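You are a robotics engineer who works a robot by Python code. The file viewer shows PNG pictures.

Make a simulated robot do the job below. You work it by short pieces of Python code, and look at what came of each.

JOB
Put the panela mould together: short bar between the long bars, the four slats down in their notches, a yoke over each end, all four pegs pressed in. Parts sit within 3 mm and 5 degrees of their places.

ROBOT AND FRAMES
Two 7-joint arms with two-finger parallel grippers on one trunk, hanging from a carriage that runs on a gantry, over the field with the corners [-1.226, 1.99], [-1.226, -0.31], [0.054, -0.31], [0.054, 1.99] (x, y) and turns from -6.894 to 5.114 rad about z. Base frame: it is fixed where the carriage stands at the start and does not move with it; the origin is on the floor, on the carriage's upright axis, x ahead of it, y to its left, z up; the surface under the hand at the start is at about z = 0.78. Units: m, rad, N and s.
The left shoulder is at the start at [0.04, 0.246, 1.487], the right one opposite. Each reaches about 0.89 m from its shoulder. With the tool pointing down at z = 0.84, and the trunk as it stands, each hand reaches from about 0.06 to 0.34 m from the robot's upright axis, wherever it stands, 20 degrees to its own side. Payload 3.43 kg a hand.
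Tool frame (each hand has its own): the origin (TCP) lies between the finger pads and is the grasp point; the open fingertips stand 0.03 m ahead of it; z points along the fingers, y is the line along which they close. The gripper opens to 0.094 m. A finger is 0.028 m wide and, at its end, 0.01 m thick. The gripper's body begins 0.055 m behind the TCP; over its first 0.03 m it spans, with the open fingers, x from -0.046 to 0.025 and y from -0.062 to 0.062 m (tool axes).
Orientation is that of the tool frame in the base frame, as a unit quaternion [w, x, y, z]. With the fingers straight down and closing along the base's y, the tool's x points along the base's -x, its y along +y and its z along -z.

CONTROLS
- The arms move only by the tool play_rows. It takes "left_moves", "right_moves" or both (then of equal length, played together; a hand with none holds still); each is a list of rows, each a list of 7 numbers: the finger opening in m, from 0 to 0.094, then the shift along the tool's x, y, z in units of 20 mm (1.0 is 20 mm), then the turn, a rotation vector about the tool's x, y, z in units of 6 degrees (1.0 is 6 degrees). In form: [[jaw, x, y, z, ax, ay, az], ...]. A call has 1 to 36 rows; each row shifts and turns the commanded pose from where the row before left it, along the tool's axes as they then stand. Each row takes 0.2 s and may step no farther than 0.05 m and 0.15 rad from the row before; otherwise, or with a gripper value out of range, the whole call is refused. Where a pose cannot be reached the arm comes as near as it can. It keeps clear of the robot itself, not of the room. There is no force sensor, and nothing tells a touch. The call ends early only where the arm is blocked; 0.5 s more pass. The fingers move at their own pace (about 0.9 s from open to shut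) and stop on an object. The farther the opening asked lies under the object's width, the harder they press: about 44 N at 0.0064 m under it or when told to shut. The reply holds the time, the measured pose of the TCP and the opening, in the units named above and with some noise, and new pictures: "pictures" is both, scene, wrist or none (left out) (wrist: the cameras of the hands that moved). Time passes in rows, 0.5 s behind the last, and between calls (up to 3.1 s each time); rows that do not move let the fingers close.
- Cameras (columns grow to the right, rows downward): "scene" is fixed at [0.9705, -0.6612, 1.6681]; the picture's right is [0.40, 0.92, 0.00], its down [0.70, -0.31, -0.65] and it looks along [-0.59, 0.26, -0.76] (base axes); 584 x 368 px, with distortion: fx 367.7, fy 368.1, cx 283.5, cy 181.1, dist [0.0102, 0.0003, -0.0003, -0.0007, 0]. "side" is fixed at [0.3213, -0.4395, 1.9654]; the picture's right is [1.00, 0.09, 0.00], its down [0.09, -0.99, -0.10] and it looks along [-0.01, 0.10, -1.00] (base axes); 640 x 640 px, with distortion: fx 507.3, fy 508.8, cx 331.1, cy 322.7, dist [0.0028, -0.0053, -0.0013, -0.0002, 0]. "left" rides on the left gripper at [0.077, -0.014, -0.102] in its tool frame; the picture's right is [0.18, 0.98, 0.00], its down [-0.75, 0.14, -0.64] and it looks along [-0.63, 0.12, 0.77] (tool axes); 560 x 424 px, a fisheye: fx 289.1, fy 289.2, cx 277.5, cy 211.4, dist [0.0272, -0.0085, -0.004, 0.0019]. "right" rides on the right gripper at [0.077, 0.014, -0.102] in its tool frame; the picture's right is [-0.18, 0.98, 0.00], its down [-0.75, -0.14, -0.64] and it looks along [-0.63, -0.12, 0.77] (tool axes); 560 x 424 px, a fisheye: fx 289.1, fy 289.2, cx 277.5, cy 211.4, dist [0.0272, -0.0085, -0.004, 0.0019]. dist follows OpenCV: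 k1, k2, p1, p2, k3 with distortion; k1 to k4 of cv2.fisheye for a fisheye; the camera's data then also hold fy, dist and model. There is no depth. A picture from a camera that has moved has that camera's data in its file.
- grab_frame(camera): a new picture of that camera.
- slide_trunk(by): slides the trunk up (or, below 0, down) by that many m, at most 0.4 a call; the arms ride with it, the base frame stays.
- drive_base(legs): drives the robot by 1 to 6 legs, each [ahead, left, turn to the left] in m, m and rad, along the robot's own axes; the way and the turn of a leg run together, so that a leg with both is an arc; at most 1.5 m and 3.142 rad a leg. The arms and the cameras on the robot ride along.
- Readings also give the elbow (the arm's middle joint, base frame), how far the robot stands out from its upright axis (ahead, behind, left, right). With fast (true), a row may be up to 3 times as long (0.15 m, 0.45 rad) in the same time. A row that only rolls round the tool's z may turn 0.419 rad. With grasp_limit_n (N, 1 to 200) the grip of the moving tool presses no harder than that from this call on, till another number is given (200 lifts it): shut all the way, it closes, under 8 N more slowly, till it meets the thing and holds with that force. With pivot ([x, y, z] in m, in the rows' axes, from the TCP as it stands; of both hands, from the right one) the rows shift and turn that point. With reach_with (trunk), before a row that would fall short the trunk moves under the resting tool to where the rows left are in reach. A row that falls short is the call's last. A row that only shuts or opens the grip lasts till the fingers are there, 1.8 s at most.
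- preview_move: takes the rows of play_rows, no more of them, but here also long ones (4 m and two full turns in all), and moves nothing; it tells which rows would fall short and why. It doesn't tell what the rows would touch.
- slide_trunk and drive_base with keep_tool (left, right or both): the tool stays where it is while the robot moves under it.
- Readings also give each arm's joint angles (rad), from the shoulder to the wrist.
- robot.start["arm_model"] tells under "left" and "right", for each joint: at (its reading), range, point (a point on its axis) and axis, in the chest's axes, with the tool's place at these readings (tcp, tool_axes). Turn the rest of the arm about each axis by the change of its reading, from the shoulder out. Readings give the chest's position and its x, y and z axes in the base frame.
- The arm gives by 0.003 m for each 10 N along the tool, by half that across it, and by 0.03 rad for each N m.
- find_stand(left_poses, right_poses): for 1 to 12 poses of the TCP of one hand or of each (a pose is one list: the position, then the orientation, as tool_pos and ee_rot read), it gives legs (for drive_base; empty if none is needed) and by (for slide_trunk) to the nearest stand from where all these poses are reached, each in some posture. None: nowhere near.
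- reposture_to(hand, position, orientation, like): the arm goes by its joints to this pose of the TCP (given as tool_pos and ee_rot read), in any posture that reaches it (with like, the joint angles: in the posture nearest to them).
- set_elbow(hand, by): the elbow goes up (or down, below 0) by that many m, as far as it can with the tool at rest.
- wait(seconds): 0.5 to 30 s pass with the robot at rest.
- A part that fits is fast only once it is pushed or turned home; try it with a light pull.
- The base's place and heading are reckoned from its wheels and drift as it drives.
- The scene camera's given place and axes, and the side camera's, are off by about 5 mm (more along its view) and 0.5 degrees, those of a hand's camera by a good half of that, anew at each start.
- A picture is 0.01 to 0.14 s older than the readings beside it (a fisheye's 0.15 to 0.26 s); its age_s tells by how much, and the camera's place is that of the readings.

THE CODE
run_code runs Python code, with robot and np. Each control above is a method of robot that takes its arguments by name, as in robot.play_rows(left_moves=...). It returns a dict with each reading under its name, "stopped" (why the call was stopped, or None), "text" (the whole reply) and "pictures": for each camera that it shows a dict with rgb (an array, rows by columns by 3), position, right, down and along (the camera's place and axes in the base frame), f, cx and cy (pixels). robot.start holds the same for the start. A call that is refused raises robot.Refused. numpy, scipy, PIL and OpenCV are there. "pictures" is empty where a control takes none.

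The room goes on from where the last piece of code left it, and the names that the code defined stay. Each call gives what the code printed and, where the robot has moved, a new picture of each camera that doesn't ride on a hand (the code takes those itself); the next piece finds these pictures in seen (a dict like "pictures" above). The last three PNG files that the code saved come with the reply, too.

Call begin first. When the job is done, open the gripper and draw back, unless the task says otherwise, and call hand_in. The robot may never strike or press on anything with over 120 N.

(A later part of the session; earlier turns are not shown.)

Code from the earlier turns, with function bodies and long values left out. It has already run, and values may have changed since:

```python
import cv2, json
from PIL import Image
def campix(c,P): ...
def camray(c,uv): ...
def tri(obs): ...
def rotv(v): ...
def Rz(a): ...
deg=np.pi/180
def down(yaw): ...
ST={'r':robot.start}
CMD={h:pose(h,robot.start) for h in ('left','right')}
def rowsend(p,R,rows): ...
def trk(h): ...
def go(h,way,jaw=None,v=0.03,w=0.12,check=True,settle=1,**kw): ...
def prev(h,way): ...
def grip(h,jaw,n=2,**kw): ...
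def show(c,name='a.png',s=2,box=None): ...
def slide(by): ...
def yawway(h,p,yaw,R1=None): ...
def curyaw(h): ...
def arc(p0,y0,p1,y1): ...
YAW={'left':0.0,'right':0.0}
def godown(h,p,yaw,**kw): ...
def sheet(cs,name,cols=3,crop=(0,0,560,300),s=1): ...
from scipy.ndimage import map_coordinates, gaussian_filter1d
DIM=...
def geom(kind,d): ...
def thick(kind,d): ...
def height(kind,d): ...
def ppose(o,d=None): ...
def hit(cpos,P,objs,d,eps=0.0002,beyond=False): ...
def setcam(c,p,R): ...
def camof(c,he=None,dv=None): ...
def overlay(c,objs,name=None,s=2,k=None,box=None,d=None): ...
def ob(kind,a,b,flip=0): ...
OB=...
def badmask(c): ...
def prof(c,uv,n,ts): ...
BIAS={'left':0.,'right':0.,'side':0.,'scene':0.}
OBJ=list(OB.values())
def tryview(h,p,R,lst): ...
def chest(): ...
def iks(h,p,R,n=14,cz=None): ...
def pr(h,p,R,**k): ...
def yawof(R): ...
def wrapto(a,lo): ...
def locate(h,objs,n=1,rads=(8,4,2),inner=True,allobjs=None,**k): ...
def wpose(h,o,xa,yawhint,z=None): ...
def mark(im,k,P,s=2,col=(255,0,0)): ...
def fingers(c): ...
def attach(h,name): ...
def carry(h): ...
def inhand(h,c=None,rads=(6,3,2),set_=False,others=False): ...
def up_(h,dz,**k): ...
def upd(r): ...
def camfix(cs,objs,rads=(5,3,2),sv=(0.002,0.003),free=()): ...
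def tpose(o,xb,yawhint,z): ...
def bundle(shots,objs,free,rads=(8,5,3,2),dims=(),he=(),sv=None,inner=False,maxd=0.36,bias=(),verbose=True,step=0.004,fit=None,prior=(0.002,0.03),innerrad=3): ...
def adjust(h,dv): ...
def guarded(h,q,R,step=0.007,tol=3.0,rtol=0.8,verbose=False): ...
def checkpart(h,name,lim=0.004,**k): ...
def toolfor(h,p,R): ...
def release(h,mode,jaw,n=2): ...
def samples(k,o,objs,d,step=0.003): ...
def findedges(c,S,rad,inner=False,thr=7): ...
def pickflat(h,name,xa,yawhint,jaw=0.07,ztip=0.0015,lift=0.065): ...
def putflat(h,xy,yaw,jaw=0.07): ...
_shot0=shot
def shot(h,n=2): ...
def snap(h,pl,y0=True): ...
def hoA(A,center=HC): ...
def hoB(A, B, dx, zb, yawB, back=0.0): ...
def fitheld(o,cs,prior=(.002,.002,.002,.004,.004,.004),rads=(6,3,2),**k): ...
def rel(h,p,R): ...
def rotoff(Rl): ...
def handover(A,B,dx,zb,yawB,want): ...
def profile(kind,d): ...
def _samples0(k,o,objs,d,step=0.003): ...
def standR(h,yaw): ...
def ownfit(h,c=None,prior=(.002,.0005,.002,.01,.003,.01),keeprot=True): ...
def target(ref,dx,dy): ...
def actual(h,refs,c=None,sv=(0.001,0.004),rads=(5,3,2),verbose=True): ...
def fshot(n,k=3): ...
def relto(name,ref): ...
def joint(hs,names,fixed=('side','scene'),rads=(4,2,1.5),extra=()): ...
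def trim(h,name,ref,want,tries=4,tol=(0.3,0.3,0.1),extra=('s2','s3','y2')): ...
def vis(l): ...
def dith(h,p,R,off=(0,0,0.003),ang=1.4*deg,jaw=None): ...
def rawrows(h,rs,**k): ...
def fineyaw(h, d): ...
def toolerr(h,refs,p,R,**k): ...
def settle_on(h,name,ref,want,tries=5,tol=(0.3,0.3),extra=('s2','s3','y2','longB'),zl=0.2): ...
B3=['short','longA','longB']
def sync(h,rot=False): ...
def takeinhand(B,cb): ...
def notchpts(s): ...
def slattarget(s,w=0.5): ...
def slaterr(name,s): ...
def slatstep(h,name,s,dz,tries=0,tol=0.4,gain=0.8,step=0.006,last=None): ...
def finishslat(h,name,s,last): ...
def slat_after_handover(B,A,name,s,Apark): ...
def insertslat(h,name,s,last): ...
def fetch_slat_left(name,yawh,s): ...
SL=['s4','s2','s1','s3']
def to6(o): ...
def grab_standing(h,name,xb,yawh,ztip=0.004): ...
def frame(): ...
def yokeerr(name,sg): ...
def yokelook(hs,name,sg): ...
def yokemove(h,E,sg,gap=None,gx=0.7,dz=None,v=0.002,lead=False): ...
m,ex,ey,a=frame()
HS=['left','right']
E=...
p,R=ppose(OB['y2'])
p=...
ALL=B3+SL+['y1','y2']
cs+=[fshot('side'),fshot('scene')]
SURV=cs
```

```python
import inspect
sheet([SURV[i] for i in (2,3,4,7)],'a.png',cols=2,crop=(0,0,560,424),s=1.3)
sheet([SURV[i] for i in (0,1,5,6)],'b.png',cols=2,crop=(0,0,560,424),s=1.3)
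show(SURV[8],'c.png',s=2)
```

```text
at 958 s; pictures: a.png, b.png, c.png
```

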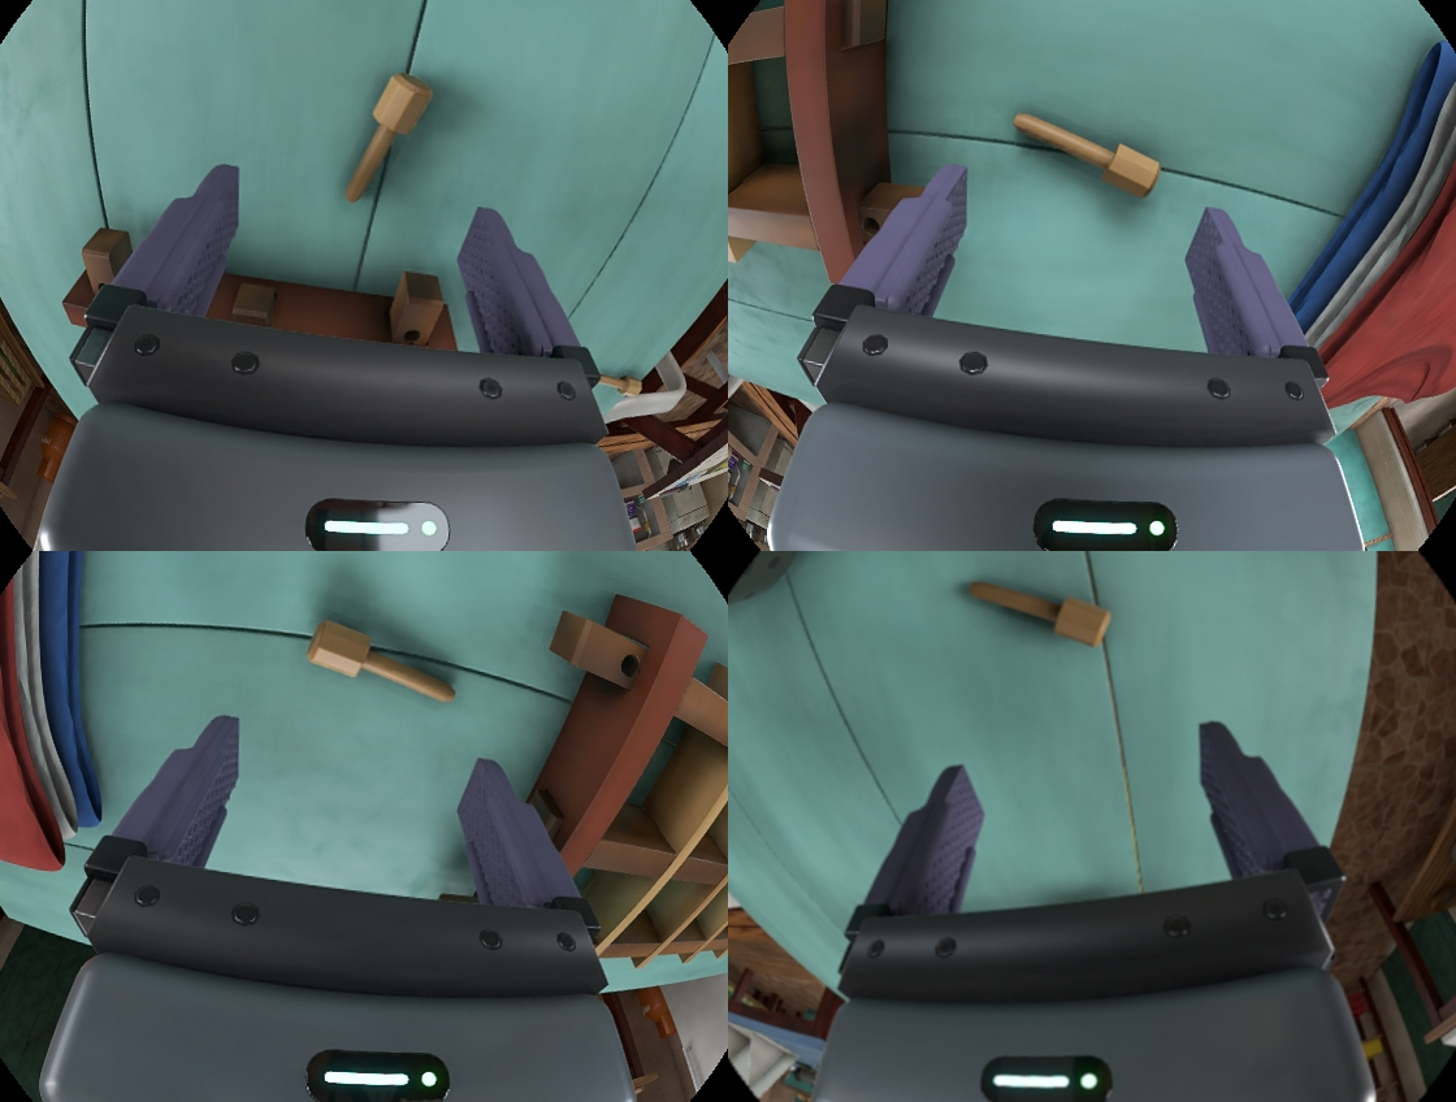

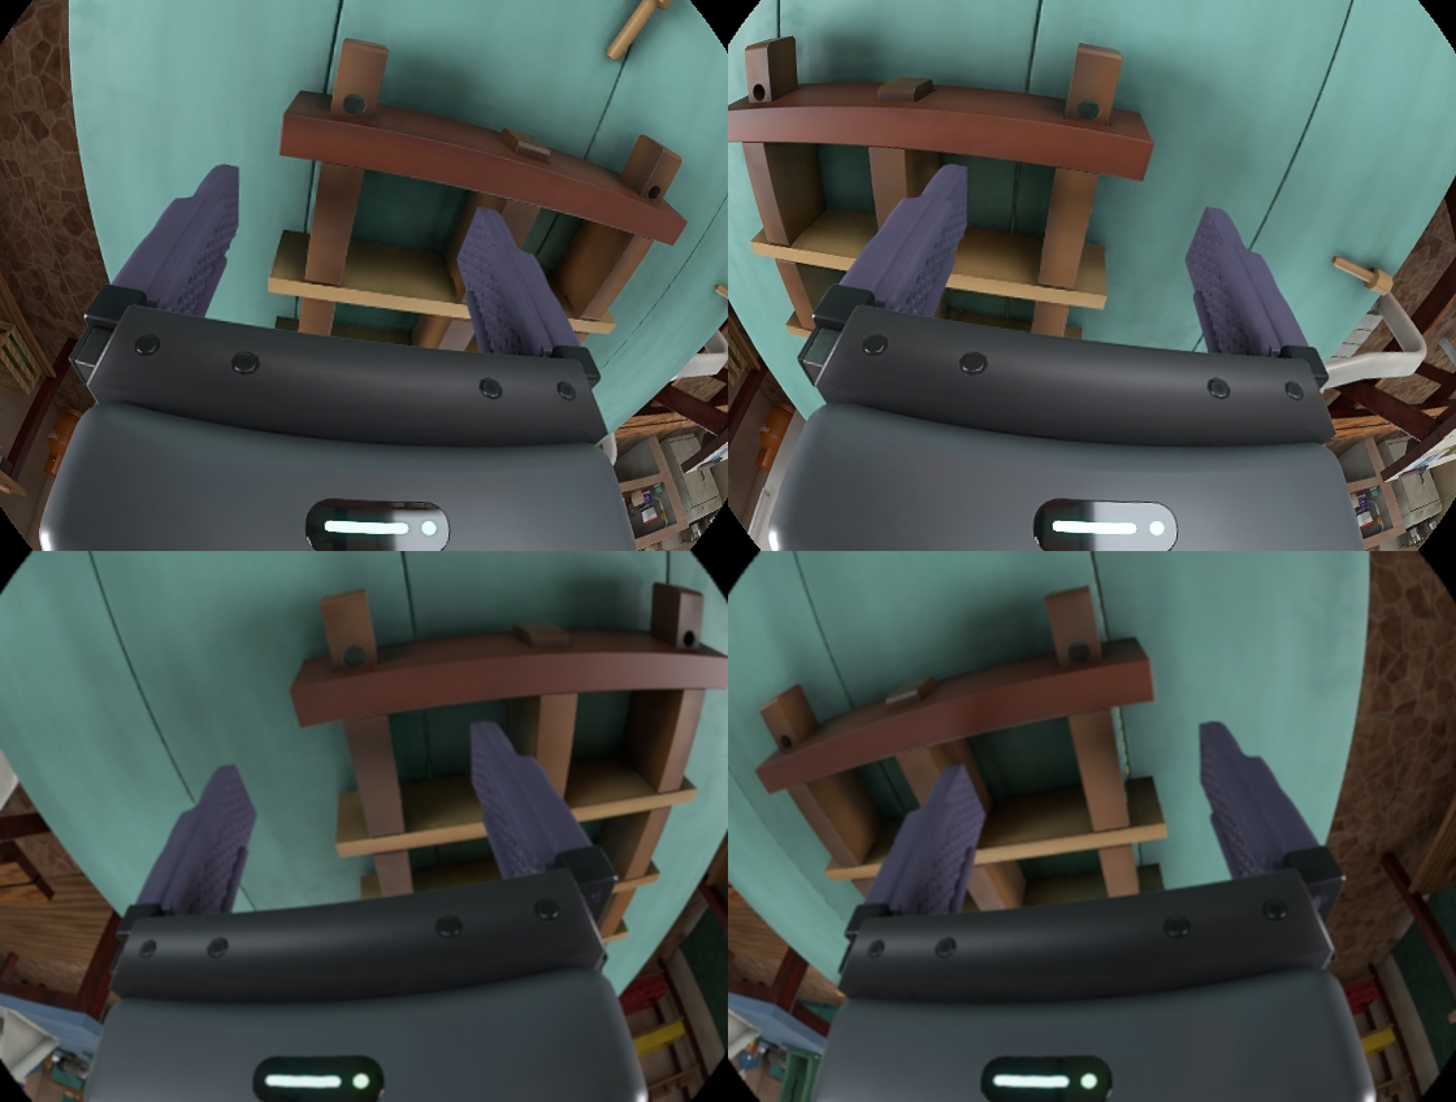

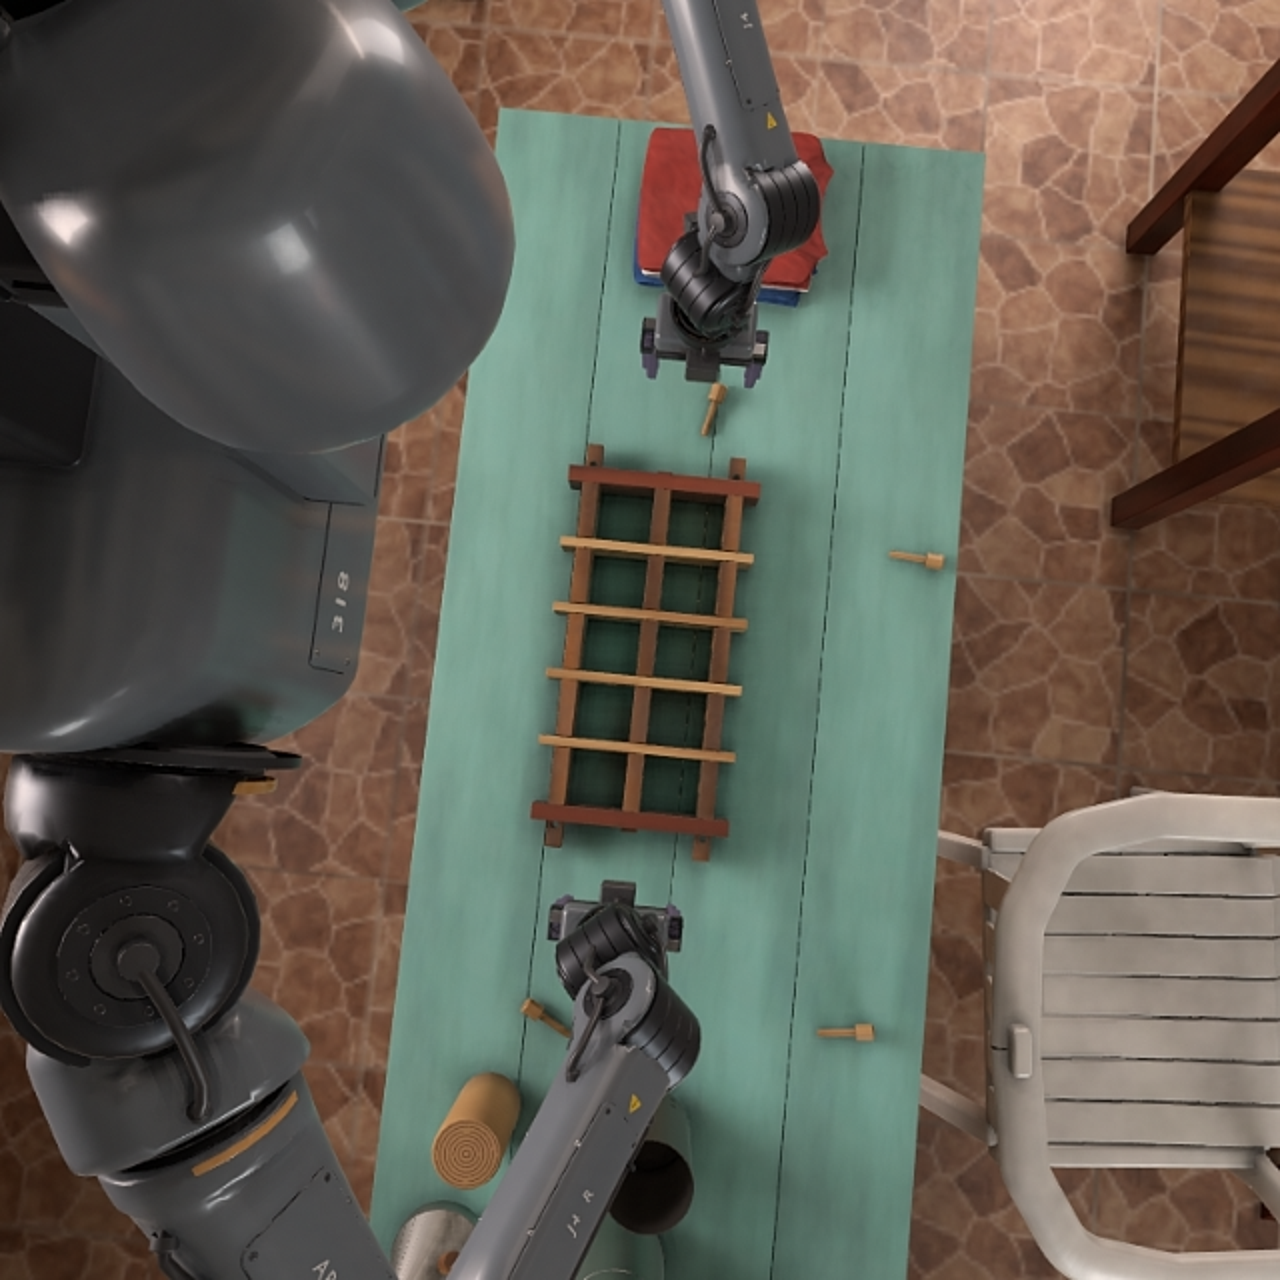

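```python
ims=[]
for i,(cx,cy) in [(2,(300,105)),(3,(278,120)),(4,(293,85))]:
    c=SURV[i];x0,y0=cx-70,cy-60
    ims.append(cv2.resize(c['rgb'][y0:y0+120,x0:x0+140],None,fx=5,fy=5,interpolation=cv2.INTER_CUBIC))
c=SURV[7];ims.append(cv2.resize(c['rgb'][0:120,170:310],None,fx=5,fy=5,interpolation=cv2.INTER_CUBIC))
Image.fromarray(np.vstack([np.hstack(ims[:2]),np.hstack(ims[2:])])).save('a.png')
print([ (i,np.round(c.get('dv',np.zeros(6))*1000,2)) for i,c in enumerate(SURV)])
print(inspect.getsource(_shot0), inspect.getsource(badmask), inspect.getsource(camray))
```

```text
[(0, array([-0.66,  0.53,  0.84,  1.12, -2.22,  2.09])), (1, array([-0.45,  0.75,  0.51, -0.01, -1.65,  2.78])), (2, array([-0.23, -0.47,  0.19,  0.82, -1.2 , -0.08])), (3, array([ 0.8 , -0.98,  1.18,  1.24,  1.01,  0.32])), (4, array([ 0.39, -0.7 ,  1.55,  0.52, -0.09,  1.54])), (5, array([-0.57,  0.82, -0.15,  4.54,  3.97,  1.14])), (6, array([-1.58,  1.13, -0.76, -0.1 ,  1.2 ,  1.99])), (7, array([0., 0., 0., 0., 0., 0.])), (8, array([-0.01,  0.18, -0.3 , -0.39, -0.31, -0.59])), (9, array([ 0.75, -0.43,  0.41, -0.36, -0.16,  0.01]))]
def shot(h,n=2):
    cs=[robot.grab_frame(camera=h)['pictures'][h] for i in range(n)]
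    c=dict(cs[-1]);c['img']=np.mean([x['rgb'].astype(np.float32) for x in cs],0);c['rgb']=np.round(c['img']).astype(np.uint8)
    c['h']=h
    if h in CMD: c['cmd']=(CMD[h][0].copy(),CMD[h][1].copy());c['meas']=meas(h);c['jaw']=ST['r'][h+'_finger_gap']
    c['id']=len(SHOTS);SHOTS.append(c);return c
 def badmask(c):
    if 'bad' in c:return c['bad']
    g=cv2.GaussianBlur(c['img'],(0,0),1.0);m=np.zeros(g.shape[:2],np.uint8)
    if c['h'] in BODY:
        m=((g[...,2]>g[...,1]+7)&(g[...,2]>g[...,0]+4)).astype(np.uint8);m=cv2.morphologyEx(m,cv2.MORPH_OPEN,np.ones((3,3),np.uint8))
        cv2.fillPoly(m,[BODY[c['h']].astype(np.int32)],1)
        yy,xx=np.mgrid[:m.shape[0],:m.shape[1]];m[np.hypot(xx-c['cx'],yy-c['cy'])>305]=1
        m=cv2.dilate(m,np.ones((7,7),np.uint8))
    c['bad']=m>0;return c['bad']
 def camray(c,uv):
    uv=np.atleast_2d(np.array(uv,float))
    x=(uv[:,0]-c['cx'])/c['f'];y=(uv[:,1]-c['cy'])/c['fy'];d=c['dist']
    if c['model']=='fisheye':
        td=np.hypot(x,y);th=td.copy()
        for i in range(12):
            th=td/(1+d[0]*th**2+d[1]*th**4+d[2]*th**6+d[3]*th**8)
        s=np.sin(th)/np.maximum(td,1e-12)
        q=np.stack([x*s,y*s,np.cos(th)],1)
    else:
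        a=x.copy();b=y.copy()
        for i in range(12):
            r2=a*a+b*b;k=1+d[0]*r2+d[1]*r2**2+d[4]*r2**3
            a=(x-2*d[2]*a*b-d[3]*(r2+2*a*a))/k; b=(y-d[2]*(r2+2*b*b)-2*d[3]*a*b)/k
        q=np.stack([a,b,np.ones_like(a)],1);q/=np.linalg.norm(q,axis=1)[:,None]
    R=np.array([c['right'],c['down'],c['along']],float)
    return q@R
at 958 s; pictures: a.png
```

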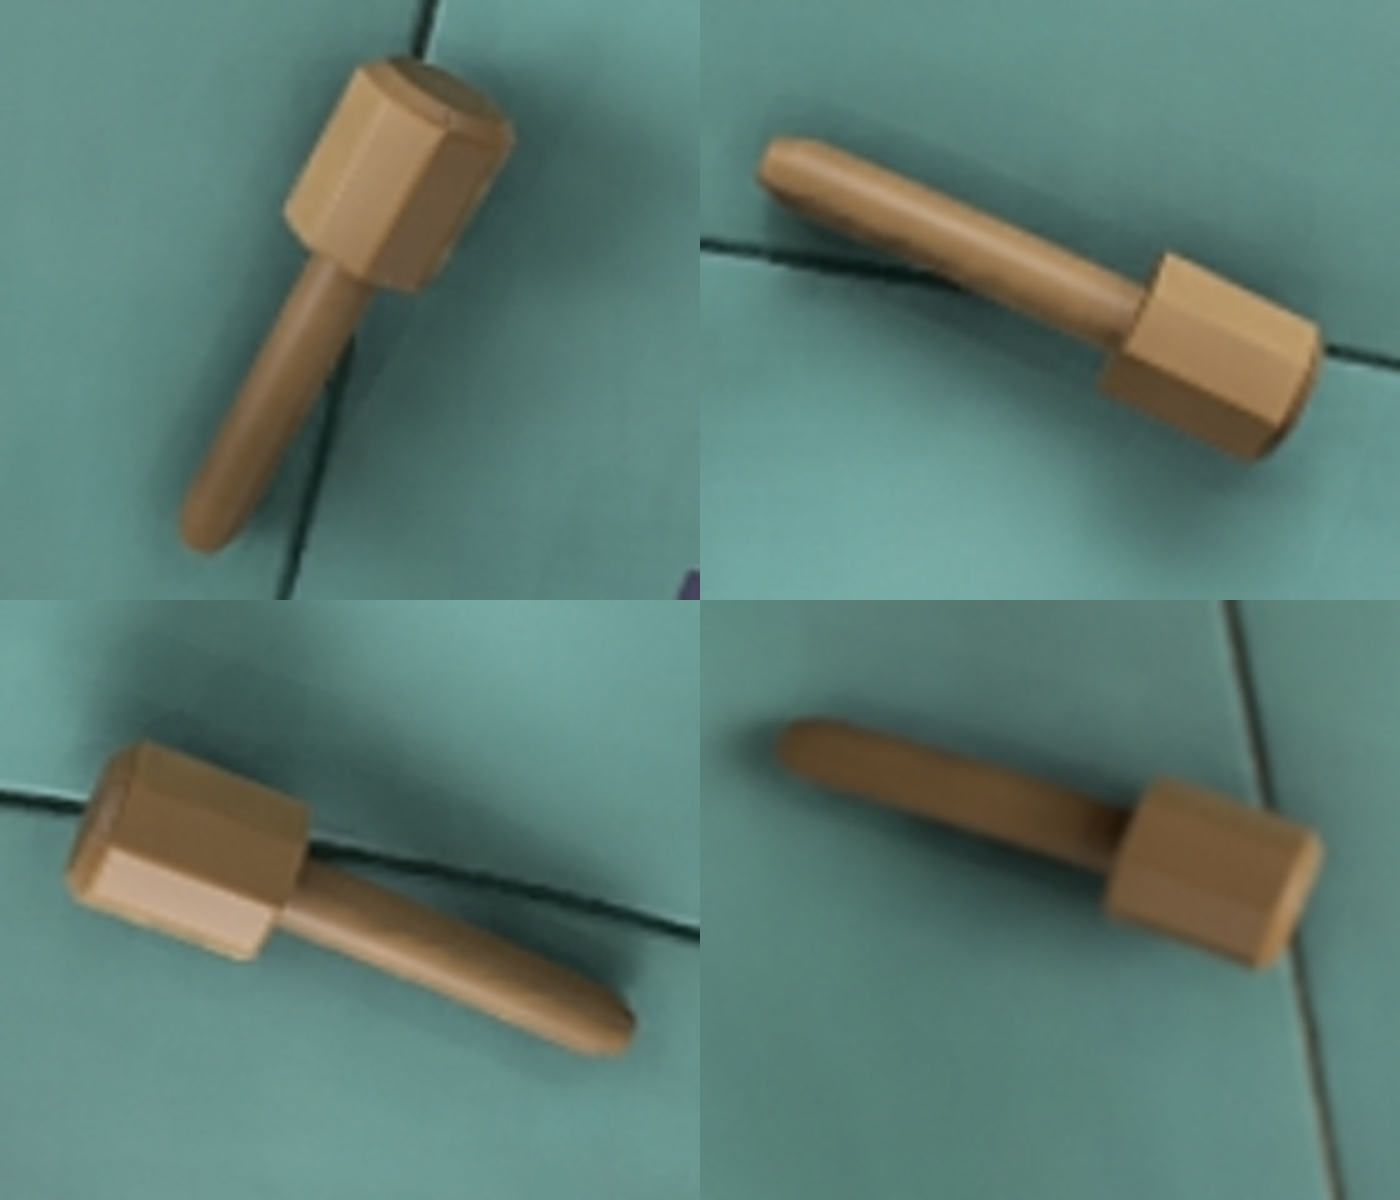

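```python
from scipy.spatial import ConvexHull
from scipy.optimize import least_squares
PD=dict(a=0.0085,Lh=0.020,bh=0.002,rb=0.0065,r=0.004,Ls=0.044,Lt=0.005,rt=0.0025)
def pegpts(d):
    t8=(np.arange(8)+.5)*np.pi/4;t=np.arange(32)*np.pi/16;Rc=d['a']/np.cos(np.pi/8)
    ring=lambda r,z,t:np.stack([r*np.cos(t),r*np.sin(t),np.full(len(t),z)],1)
    return (np.vstack([ring(Rc,0,t8),ring(Rc,d['Lh']-d['bh'],t8),ring(d['rb'],d['Lh'],t)]),
            np.vstack([ring(d['r'],0.001,t),ring(d['r'],-d['Ls']+d['Lt'],t),ring(d['rt'],-d['Ls'],t)]))
def vcam(k,ctr):
    z=ctr-np.array(k['position']);z/=np.linalg.norm(z);x=np.array(k['right'])-z*(z@np.array(k['right']));x/=np.linalg.norm(x);return np.array([x,np.cross(z,x),z])
def vproj(k,V,rays): q=rays@V.T;return k['f']*q[:,:2]/q[:,2:]
def peghulls(k,V,p,R,d):
    out=[]
    for P in pegpts(d):
        u=vproj(k,V,P@R.T+p-np.array(k['position']));out.append(u[ConvexHull(u).vertices])
    return out
def sdconv(Hh,X):
    E=np.roll(Hh,-1,0)-Hh;L=np.linalg.norm(E,axis=1);N=np.stack([E[:,1],-E[:,0]],1)/L[:,None]
    return ((X[:,None]-Hh[None])*N[None]).sum(2).max(1)
def pegsil(k,p,R,d=None,step=1.5):
    d=d or PD;V=vcam(k,p-R[:,2]*0.01);Hs=peghulls(k,V,p,R,d);U=[];N=[];W=[]
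    for i,Hh in enumerate(Hs):
        E=np.roll(Hh,-1,0)-Hh;L=np.linalg.norm(E,axis=1);cs=np.r_[0,np.cumsum(L)];s=np.arange(0,cs[-1],step);j=np.searchsorted(cs,s,'right')-1
        u=Hh[j]+E[j]*((s-cs[j])/L[j])[:,None];n=np.stack([E[j,1],-E[j,0]],1)/L[j,None];ok=sdconv(Hs[1-i],u)>2.0
        U.append(u[ok]);N.append(n[ok]);W.append(np.full(ok.sum(),i))
    U=np.vstack(U);N=np.vstack(N);W=np.concatenate(W)
    px=lambda u:campix(k,np.c_[u/k['f'],np.ones(len(u))]@V+np.array(k['position']))
    uv=px(U);T=np.stack([-N[:,1],N[:,0]],1);t=px(U+.1*T)-uv;t/=np.linalg.norm(t,axis=1)[:,None];n=np.stack([t[:,1],-t[:,0]],1)
    n*=np.sign(((px(U+.1*N)-uv)*n).sum(1))[:,None]
    return uv,n,W
def pegedges(c,uv,n,rad,anybg=False):
    S=dict(uv=uv,n=n,sil=np.ones(len(uv),bool),near=np.full(len(uv),99.));ok,F=findedges(c,S,rad,anybg);return ok,F,S['teal']
def pegfit(shots,p,R,rads=(8,5,3,2),dims=(),model=None,x0=None,sg=None,verbose=True,anybg=False,cams=None):
    # model(x)->(p,R); default: free 6 dof about the start
    if model is None:
        p0,R0=p.copy(),R.copy();model=lambda x,d:(p0+x[:3],R0@rotv(x[3:6]));x0=np.zeros(6);sg=np.array([.01]*3+[.2]*3) if sg is None else sg
    m=len(x0);x=np.r_[x0,[PD[a] for a in dims]];mu=x.copy();sg=np.r_[sg,[.003]*len(dims)]
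    ks=cams or [camof(c,dv=c.get('dv')) for c in shots]
    def un(x): d=dict(PD,**{a:x[m+i] for i,a in enumerate(dims)});return model(x[:m],d)+(d,)
    for rad in rads:
        p,R,d=un(x);obs=[]
        for c,k in zip(shots,ks):
            uv,n,W=pegsil(k,p,R,d);ok,F,tl=pegedges(c,uv,n,rad,anybg);V=vcam(k,p-R[:,2]*0.01)
            if ok.sum()>3:obs.append((k,V,vproj(k,V,camray(k,F[ok]+n[ok]*(-BIAS[c['h']])*tl[ok,None])),W[ok]))
        def res(x,raw=False):
            p,R,d=un(x);r=[]
            for k,V,X,W in obs:
                Hs=peghulls(k,V,p,R,d);r.append(np.where(W==0,sdconv(Hs[0],X),sdconv(Hs[1],X)))
            r=np.concatenate(r)
            if raw:return r
            s=max(.4,rad/4);return np.r_[np.sign(r)*s*np.sqrt(np.log1p((r/s)**2))*1.5,(x-mu)/sg]
        so=least_squares(res,x,x_scale=sg,diff_step=None,max_nfev=25,jac=lambda x:np.stack([(res(x+1e-6*e)-res(x-1e-6*e))/2e-6 for e in np.eye(len(x))],1));x=so.x
    p,R,d=un(x);PD.update(d);r=res(x,True);sd=np.sqrt(np.diag(np.linalg.inv(so.jac.T@so.jac)))
    if verbose:print('  peg n',len(r),'med',round(float(np.median(np.abs(r))),2),'p',np.round(p,4),'axis',np.round(R[:,2],3),'x',np.round(R[:,0],3),'sd',np.round(sd[:m]*1000,2))
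    return p,R,x[:m]
def pegdraw(c,p,R,s=5,half=(70,60),k=None,extra=None):
    k=k or camof(c,dv=c.get('dv'));uv,n,W=pegsil(k,p,R,step=2.5);im=cv2.resize(c['rgb'],None,fx=s,fy=s,interpolation=cv2.INTER_CUBIC)
    dot=lambda u,col:cv2.circle(im,(int(round(((u[0]+.5)*s-.5)*8)),int(round(((u[1]+.5)*s-.5)*8))),9,col,-1,cv2.LINE_AA,3)
    for u in uv:dot(u,(255,255,0))
    for u in campix(k,pegpts(PD)[0][:16]@R.T+p):dot(u,(255,0,0))
    if extra is not None:
        for u in campix(k,extra):dot(u,(0,0,255))
    cx,cy=campix(k,p-R[:,2]*0.012)[0];H,Wd=c['rgb'].shape[:2];x0=int(np.clip(cx-half[0],0,Wd-2*half[0]));y0=int(np.clip(cy-half[1],0,H-2*half[1]))
    return im[y0*s:(y0+2*half[1])*s,x0*s:(x0+2*half[0])*s]
def tile(ims,name,cols=2):
    ims=list(ims)
    while len(ims)%cols:ims.append(np.zeros_like(ims[0]))
    Image.fromarray(np.vstack([np.hstack(ims[i:i+cols]) for i in range(0,len(ims),cols)])).save(name)
K=[camof(SURV[i],dv=SURV[i]['dv']) for i in (2,3,4)]
pxs=lambda cx,cy,X,Y:(cx-70+(X+.5)/5-.5,cy-60+(Y+.5)/5-.5)
tip=tri([(K[0],pxs(300,105,205,540)),(K[1],pxs(278,120,765-700,162)),(K[2],pxs(293,85,628,1036-600))])
top=tri([(K[0],pxs(300,105,445,88)),(K[1],pxs(278,120,1297-700,405)),(K[2],pxs(293,85,97,812-600))])
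print(tip,top,np.linalg.norm(tip-top))
def pegframe(top,tip):
    z=(top-tip)/np.linalg.norm(top-tip);y=np.cross([0,0,1],z);y/=np.linalg.norm(y);return top-z*PD['Lh'],np.stack([np.cross(y,z),y,z],1)
p,R=pegframe(top,tip)
S3=[SURV[i] for i in (2,3,4)]
p,R,_=pegfit(S3,p,R,rads=(6,4))
p,R,_=pegfit(S3,p,R,rads=(3,2,2),dims=tuple(PD))
print({a:round(b*1000,2) for a,b in PD.items()})
tile([pegdraw(c,p,R) for c in S3],'a.png')
PEG={'p1':(p,R)}
```

```text
[ 0.3419 -0.0764  0.784 ] [ 0.3564 -0.0155  0.7921] 0.06315910273325807
  peg n 526 med 0.34 p [ 0.3518 -0.0344  0.789 ] axis [0.235 0.964 0.124] x [ 0.012  0.124 -0.992] sd [ 0.03  0.04  0.09  1.17  3.69 21.06]
  peg n 517 med 0.25 p [ 0.3517 -0.0346  0.7889] axis [0.236 0.964 0.121] x [ 0.008  0.123 -0.992] sd [ 0.04  0.1   0.1   1.29  4.41 22.38]
{'a': np.float64(8.43), 'Lh': np.float64(20.14), 'bh': np.float64(1.53), 'rb': np.float64(6.72), 'r': np.float64(4.09), 'Ls': np.float64(43.19), 'Lt': np.float64(3.44), 'rt': np.float64(2.68)}
at 958 s; pictures: a.png
```

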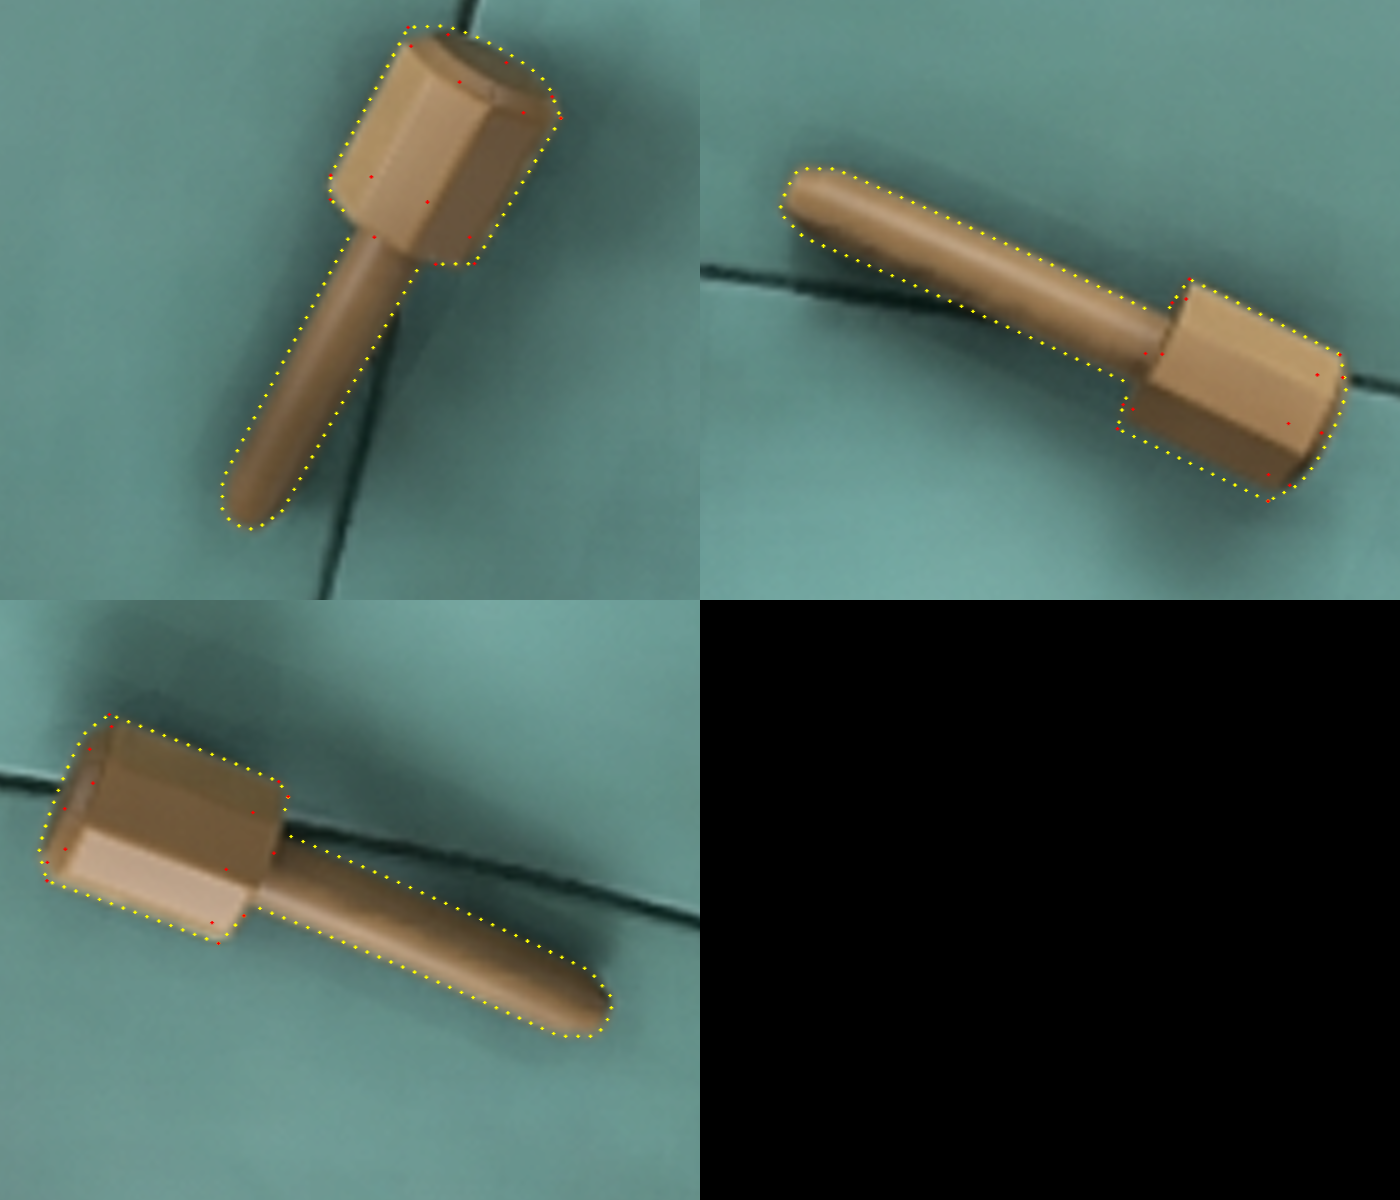

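```python
import matplotlib
def rollprof(c,p,R,k=None):
    k=k or camof(c,dv=c.get('dv'));ang=np.arange(-180,180,1.)*deg;zs=np.linspace(.003,.016,8);out=[]
    cam=R.T@(np.array(k['position'])-p)
    for a in ang:
        P=np.stack([np.full(8,.0088*np.cos(a)),np.full(8,.0088*np.sin(a)),zs],1);u=campix(k,P@R.T+p)
        vis=(cam[:2]-P[0,:2])@P[0,:2]/np.linalg.norm(cam[:2])/.0088
        out.append([vis,map_coordinates(c['img'].mean(2),[u[:,1],u[:,0]],order=1).mean()])
    out=np.array(out);g=np.abs(gaussian_filter1d(out[:,1],1.5,order=1,mode='wrap'))*(out[:,0]>0.4)
    pk=[(int(round(ang[i]/deg)),round(g[i],2)) for i in range(360) if g[i]>g[i-1] and g[i]>=g[(i+1)%360] and g[i]>0.25]
    return pk
for c in S3:print(rollprof(c,p,R))
```

```text
Traceback (most recent call last):
  File "code83", line 1, in <module>
    import matplotlib
ModuleNotFoundError: No module named 'matplotlib'
at 958 s; pictures: none, as the robot has not moved
```

```python
def rollprof(c,p,R,k=None):
    k=k or camof(c,dv=c.get('dv'));ang=np.arange(-180,180,1.)*deg;zs=np.linspace(.003,.016,8);out=[]
    cam=R.T@(np.array(k['position'])-p)
    for a in ang:
        P=np.stack([np.full(8,.0090*np.cos(a)),np.full(8,.0090*np.sin(a)),zs],1);u=campix(k,P@R.T+p)
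        vis=(cam[:2]-P[0,:2])@P[0,:2]/np.linalg.norm(cam[:2])/.009
        out.append([vis,map_coordinates(c['img'].mean(2),[u[:,1],u[:,0]],order=1).mean()])
    out=np.array(out);g=np.abs(gaussian_filter1d(out[:,1],1.5,order=1,mode='wrap'))*(out[:,0]>0.4)
    pk=[(int(round(ang[i]/deg))%360,round(float(g[i]),2)) for i in range(360) if g[i]>g[i-1] and g[i]>=g[(i+1)%360] and g[i]>0.25]
    return pk
for c in S3:print(rollprof(c,p,R))
p2,R2,_=pegfit(S3,p,R@Rz(22.5*deg),rads=(3,2,2),dims=tuple(PD))
print({a:round(b*1000,2) for a,b in PD.items()})
tile([pegdraw(c,p2,R2) for c in S3],'a.png')
```

```text
[(180, 5.52), (221, 0.8), (230, 0.33), (105, 2.1), (115, 0.27), (136, 1.19), (144, 1.39), (157, 0.52)]
[(219, 0.36), (97, 0.41), (104, 0.29), (126, 0.26), (134, 1.76), (149, 0.4), (157, 0.41), (177, 6.99)]
[(218, 1.18), (248, 0.26), (137, 2.08), (149, 0.38), (158, 0.36), (176, 10.15)]
  peg n 525 med 0.23 p [ 0.3516 -0.0345  0.7891] axis [0.232 0.964 0.128] x [-0.31   0.198 -0.93 ] sd [ 0.03  0.09  0.1   2.07  4.03 16.66]
{'a': np.float64(8.56), 'Lh': np.float64(20.13), 'bh': np.float64(2.16), 'rb': np.float64(6.42), 'r': np.float64(4.09), 'Ls': np.float64(43.25), 'Lt': np.float64(3.48), 'rt': np.float64(2.79)}
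at 958 s; pictures: a.png
```

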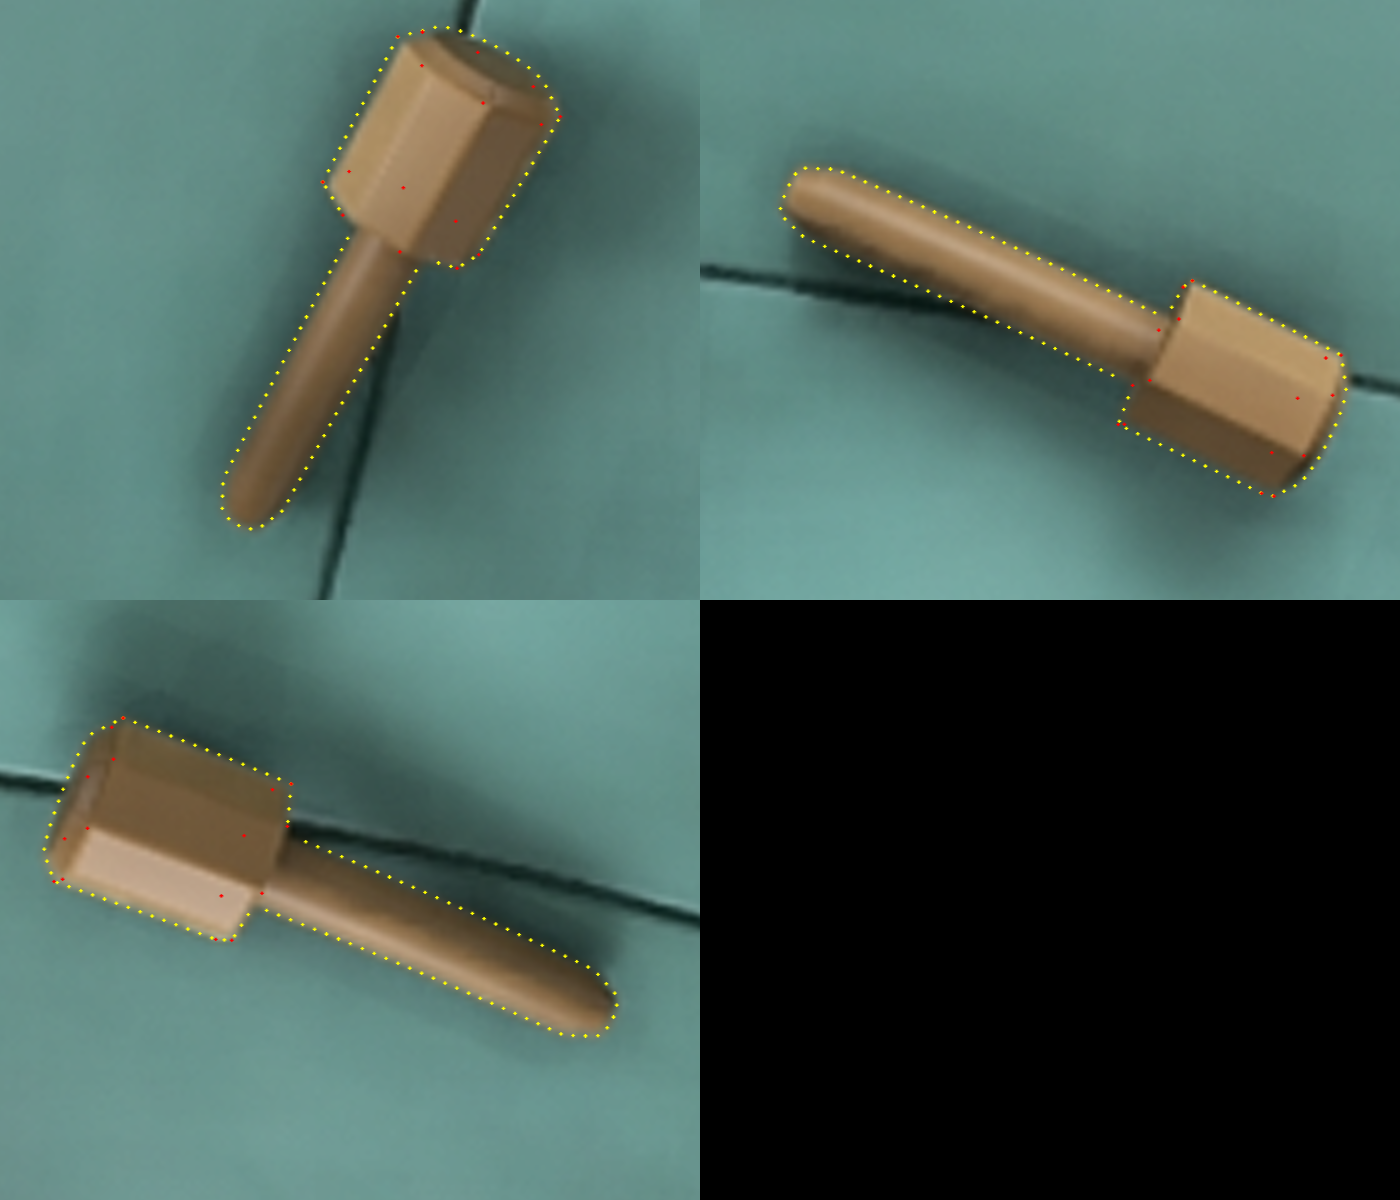

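```python
NF=8
def pegpts(d):
    t8=np.arange(NF)*2*np.pi/NF+np.pi;t=np.arange(32)*np.pi/16;Rc=d['a']
    ring=lambda r,z,t:np.stack([r*np.cos(t),r*np.sin(t),np.full(len(t),z)],1)
    return (np.vstack([ring(Rc,0,t8),ring(Rc,d['Lh']-d['bh'],t8),ring(d['rb'],d['Lh'],t)]),
            np.vstack([ring(d['r'],0.001,t),ring(d['r'],-d['Ls']+d['Lt'],t),ring(d['rt'],-d['Ls'],t)]))
PD['a']=0.0091;PD0=dict(PD);out={}
for NF in (7,8,9,10):
    PD.update(PD0);out[NF]=pegfit(S3,p,R,rads=(3,2),dims=tuple(PD))+(dict(PD),);print(NF,{a:round(float(b*1000),2) for a,b in PD.items()})
def rect(c,ctr,ex,ey,half=0.016,res=0.00005,k=None):
    k=k or camof(c,dv=c.get('dv'));t=np.arange(-half,half,res);X,Y=np.meshgrid(t,-t);P=ctr+X.reshape(-1,1)*ex+Y.reshape(-1,1)*ey;u=campix(k,P)
    return cv2.remap(c['rgb'],u[:,0].reshape(X.shape).astype(np.float32),u[:,1].reshape(X.shape).astype(np.float32),cv2.INTER_CUBIC)
def hole(bar,sg,s=0.205):
    pb,Rb=ppose(OB[bar]);ax=Rb[:,0]*np.sign(Rb[1,0]);q=pb+ax*sg*s;q[2]=DIM['z0']+DIM['H']/2+DIM['Ht']/2;return q,np.array([ax[1],-ax[0],0]),ax
ims=[]
for i,bar,sg in [(0,'longA',1),(1,'longB',1),(5,'longB',-1),(6,'longA',-1)]:
    q,ex,ey=hole(bar,sg);print(bar,sg,q);im=np.clip(rect(SURV[i],q,ex,ey)*1.6,0,255).astype(np.uint8)
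    for a in np.arange(0,360,15)*deg:cv2.circle(im,(int(320+90*np.cos(a)),int(320+90*np.sin(a))),2,(255,255,0),-1)
    for x in(-180,180):cv2.line(im,(320+x,0),(320+x,640),(0,0,255),1)
    cv2.line(im,(0,320+sg*90),(640,320+sg*90),(0,0,255),1);ims.append(im)
tile(ims,'b.png')
NF=9;PD.update(out[9][3]);tile([pegdraw(c,*out[9][:2]) for c in S3],'a.png')
```

```text
peg n 515 med 0.2 p [ 0.3516 -0.0347  0.7889] axis [0.233 0.965 0.122] x [ 0.227  0.068 -0.972] sd [ 0.04  0.1   0.14  1.27  5.38 24.03]
7 {'a': 9.11, 'Lh': 20.3, 'bh': 1.78, 'rb': 6.65, 'r': 4.09, 'Ls': 43.05, 'Lt': 3.37, 'rt': 2.71}
  peg n 520 med 0.23 p [ 0.3516 -0.0345  0.7891] axis [0.232 0.964 0.129] x [ 0.068  0.116 -0.991] sd [ 0.04  0.09  0.1   1.26  4.43 16.76]
8 {'a': 9.28, 'Lh': 20.05, 'bh': 2.32, 'rb': 6.63, 'r': 4.09, 'Ls': 43.29, 'Lt': 3.4, 'rt': 2.76}
  peg n 513 med 0.23 p [ 0.3517 -0.0346  0.7887] axis [0.235 0.965 0.116] x [-0.093  0.141 -0.986] sd [ 0.04  0.1   0.13  1.33  4.87 28.  ]
9 {'a': 9.07, 'Lh': 20.23, 'bh': 1.66, 'rb': 6.59, 'r': 4.1, 'Ls': 43.14, 'Lt': 3.47, 'rt': 2.69}
  peg n 519 med 0.27 p [ 0.3517 -0.0346  0.7889] axis [0.235 0.964 0.121] x [ 0.005  0.124 -0.992] sd [ 0.04  0.09  0.11  1.33  4.42 40.91]
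10 {'a': 9.02, 'Lh': 20.08, 'bh': 1.81, 'rb': 6.79, 'r': 4.08, 'Ls': 43.25, 'Lt': 3.36, 'rt': 2.68}
longA 1 [ 0.2176 -0.1318  0.814 ]
longB 1 [ 0.3837 -0.132   0.814 ]
longB -1 [ 0.3825 -0.542   0.814 ]
longA -1 [ 0.2164 -0.5418  0.814 ]
at 958 s; pictures: b.png, a.png
```

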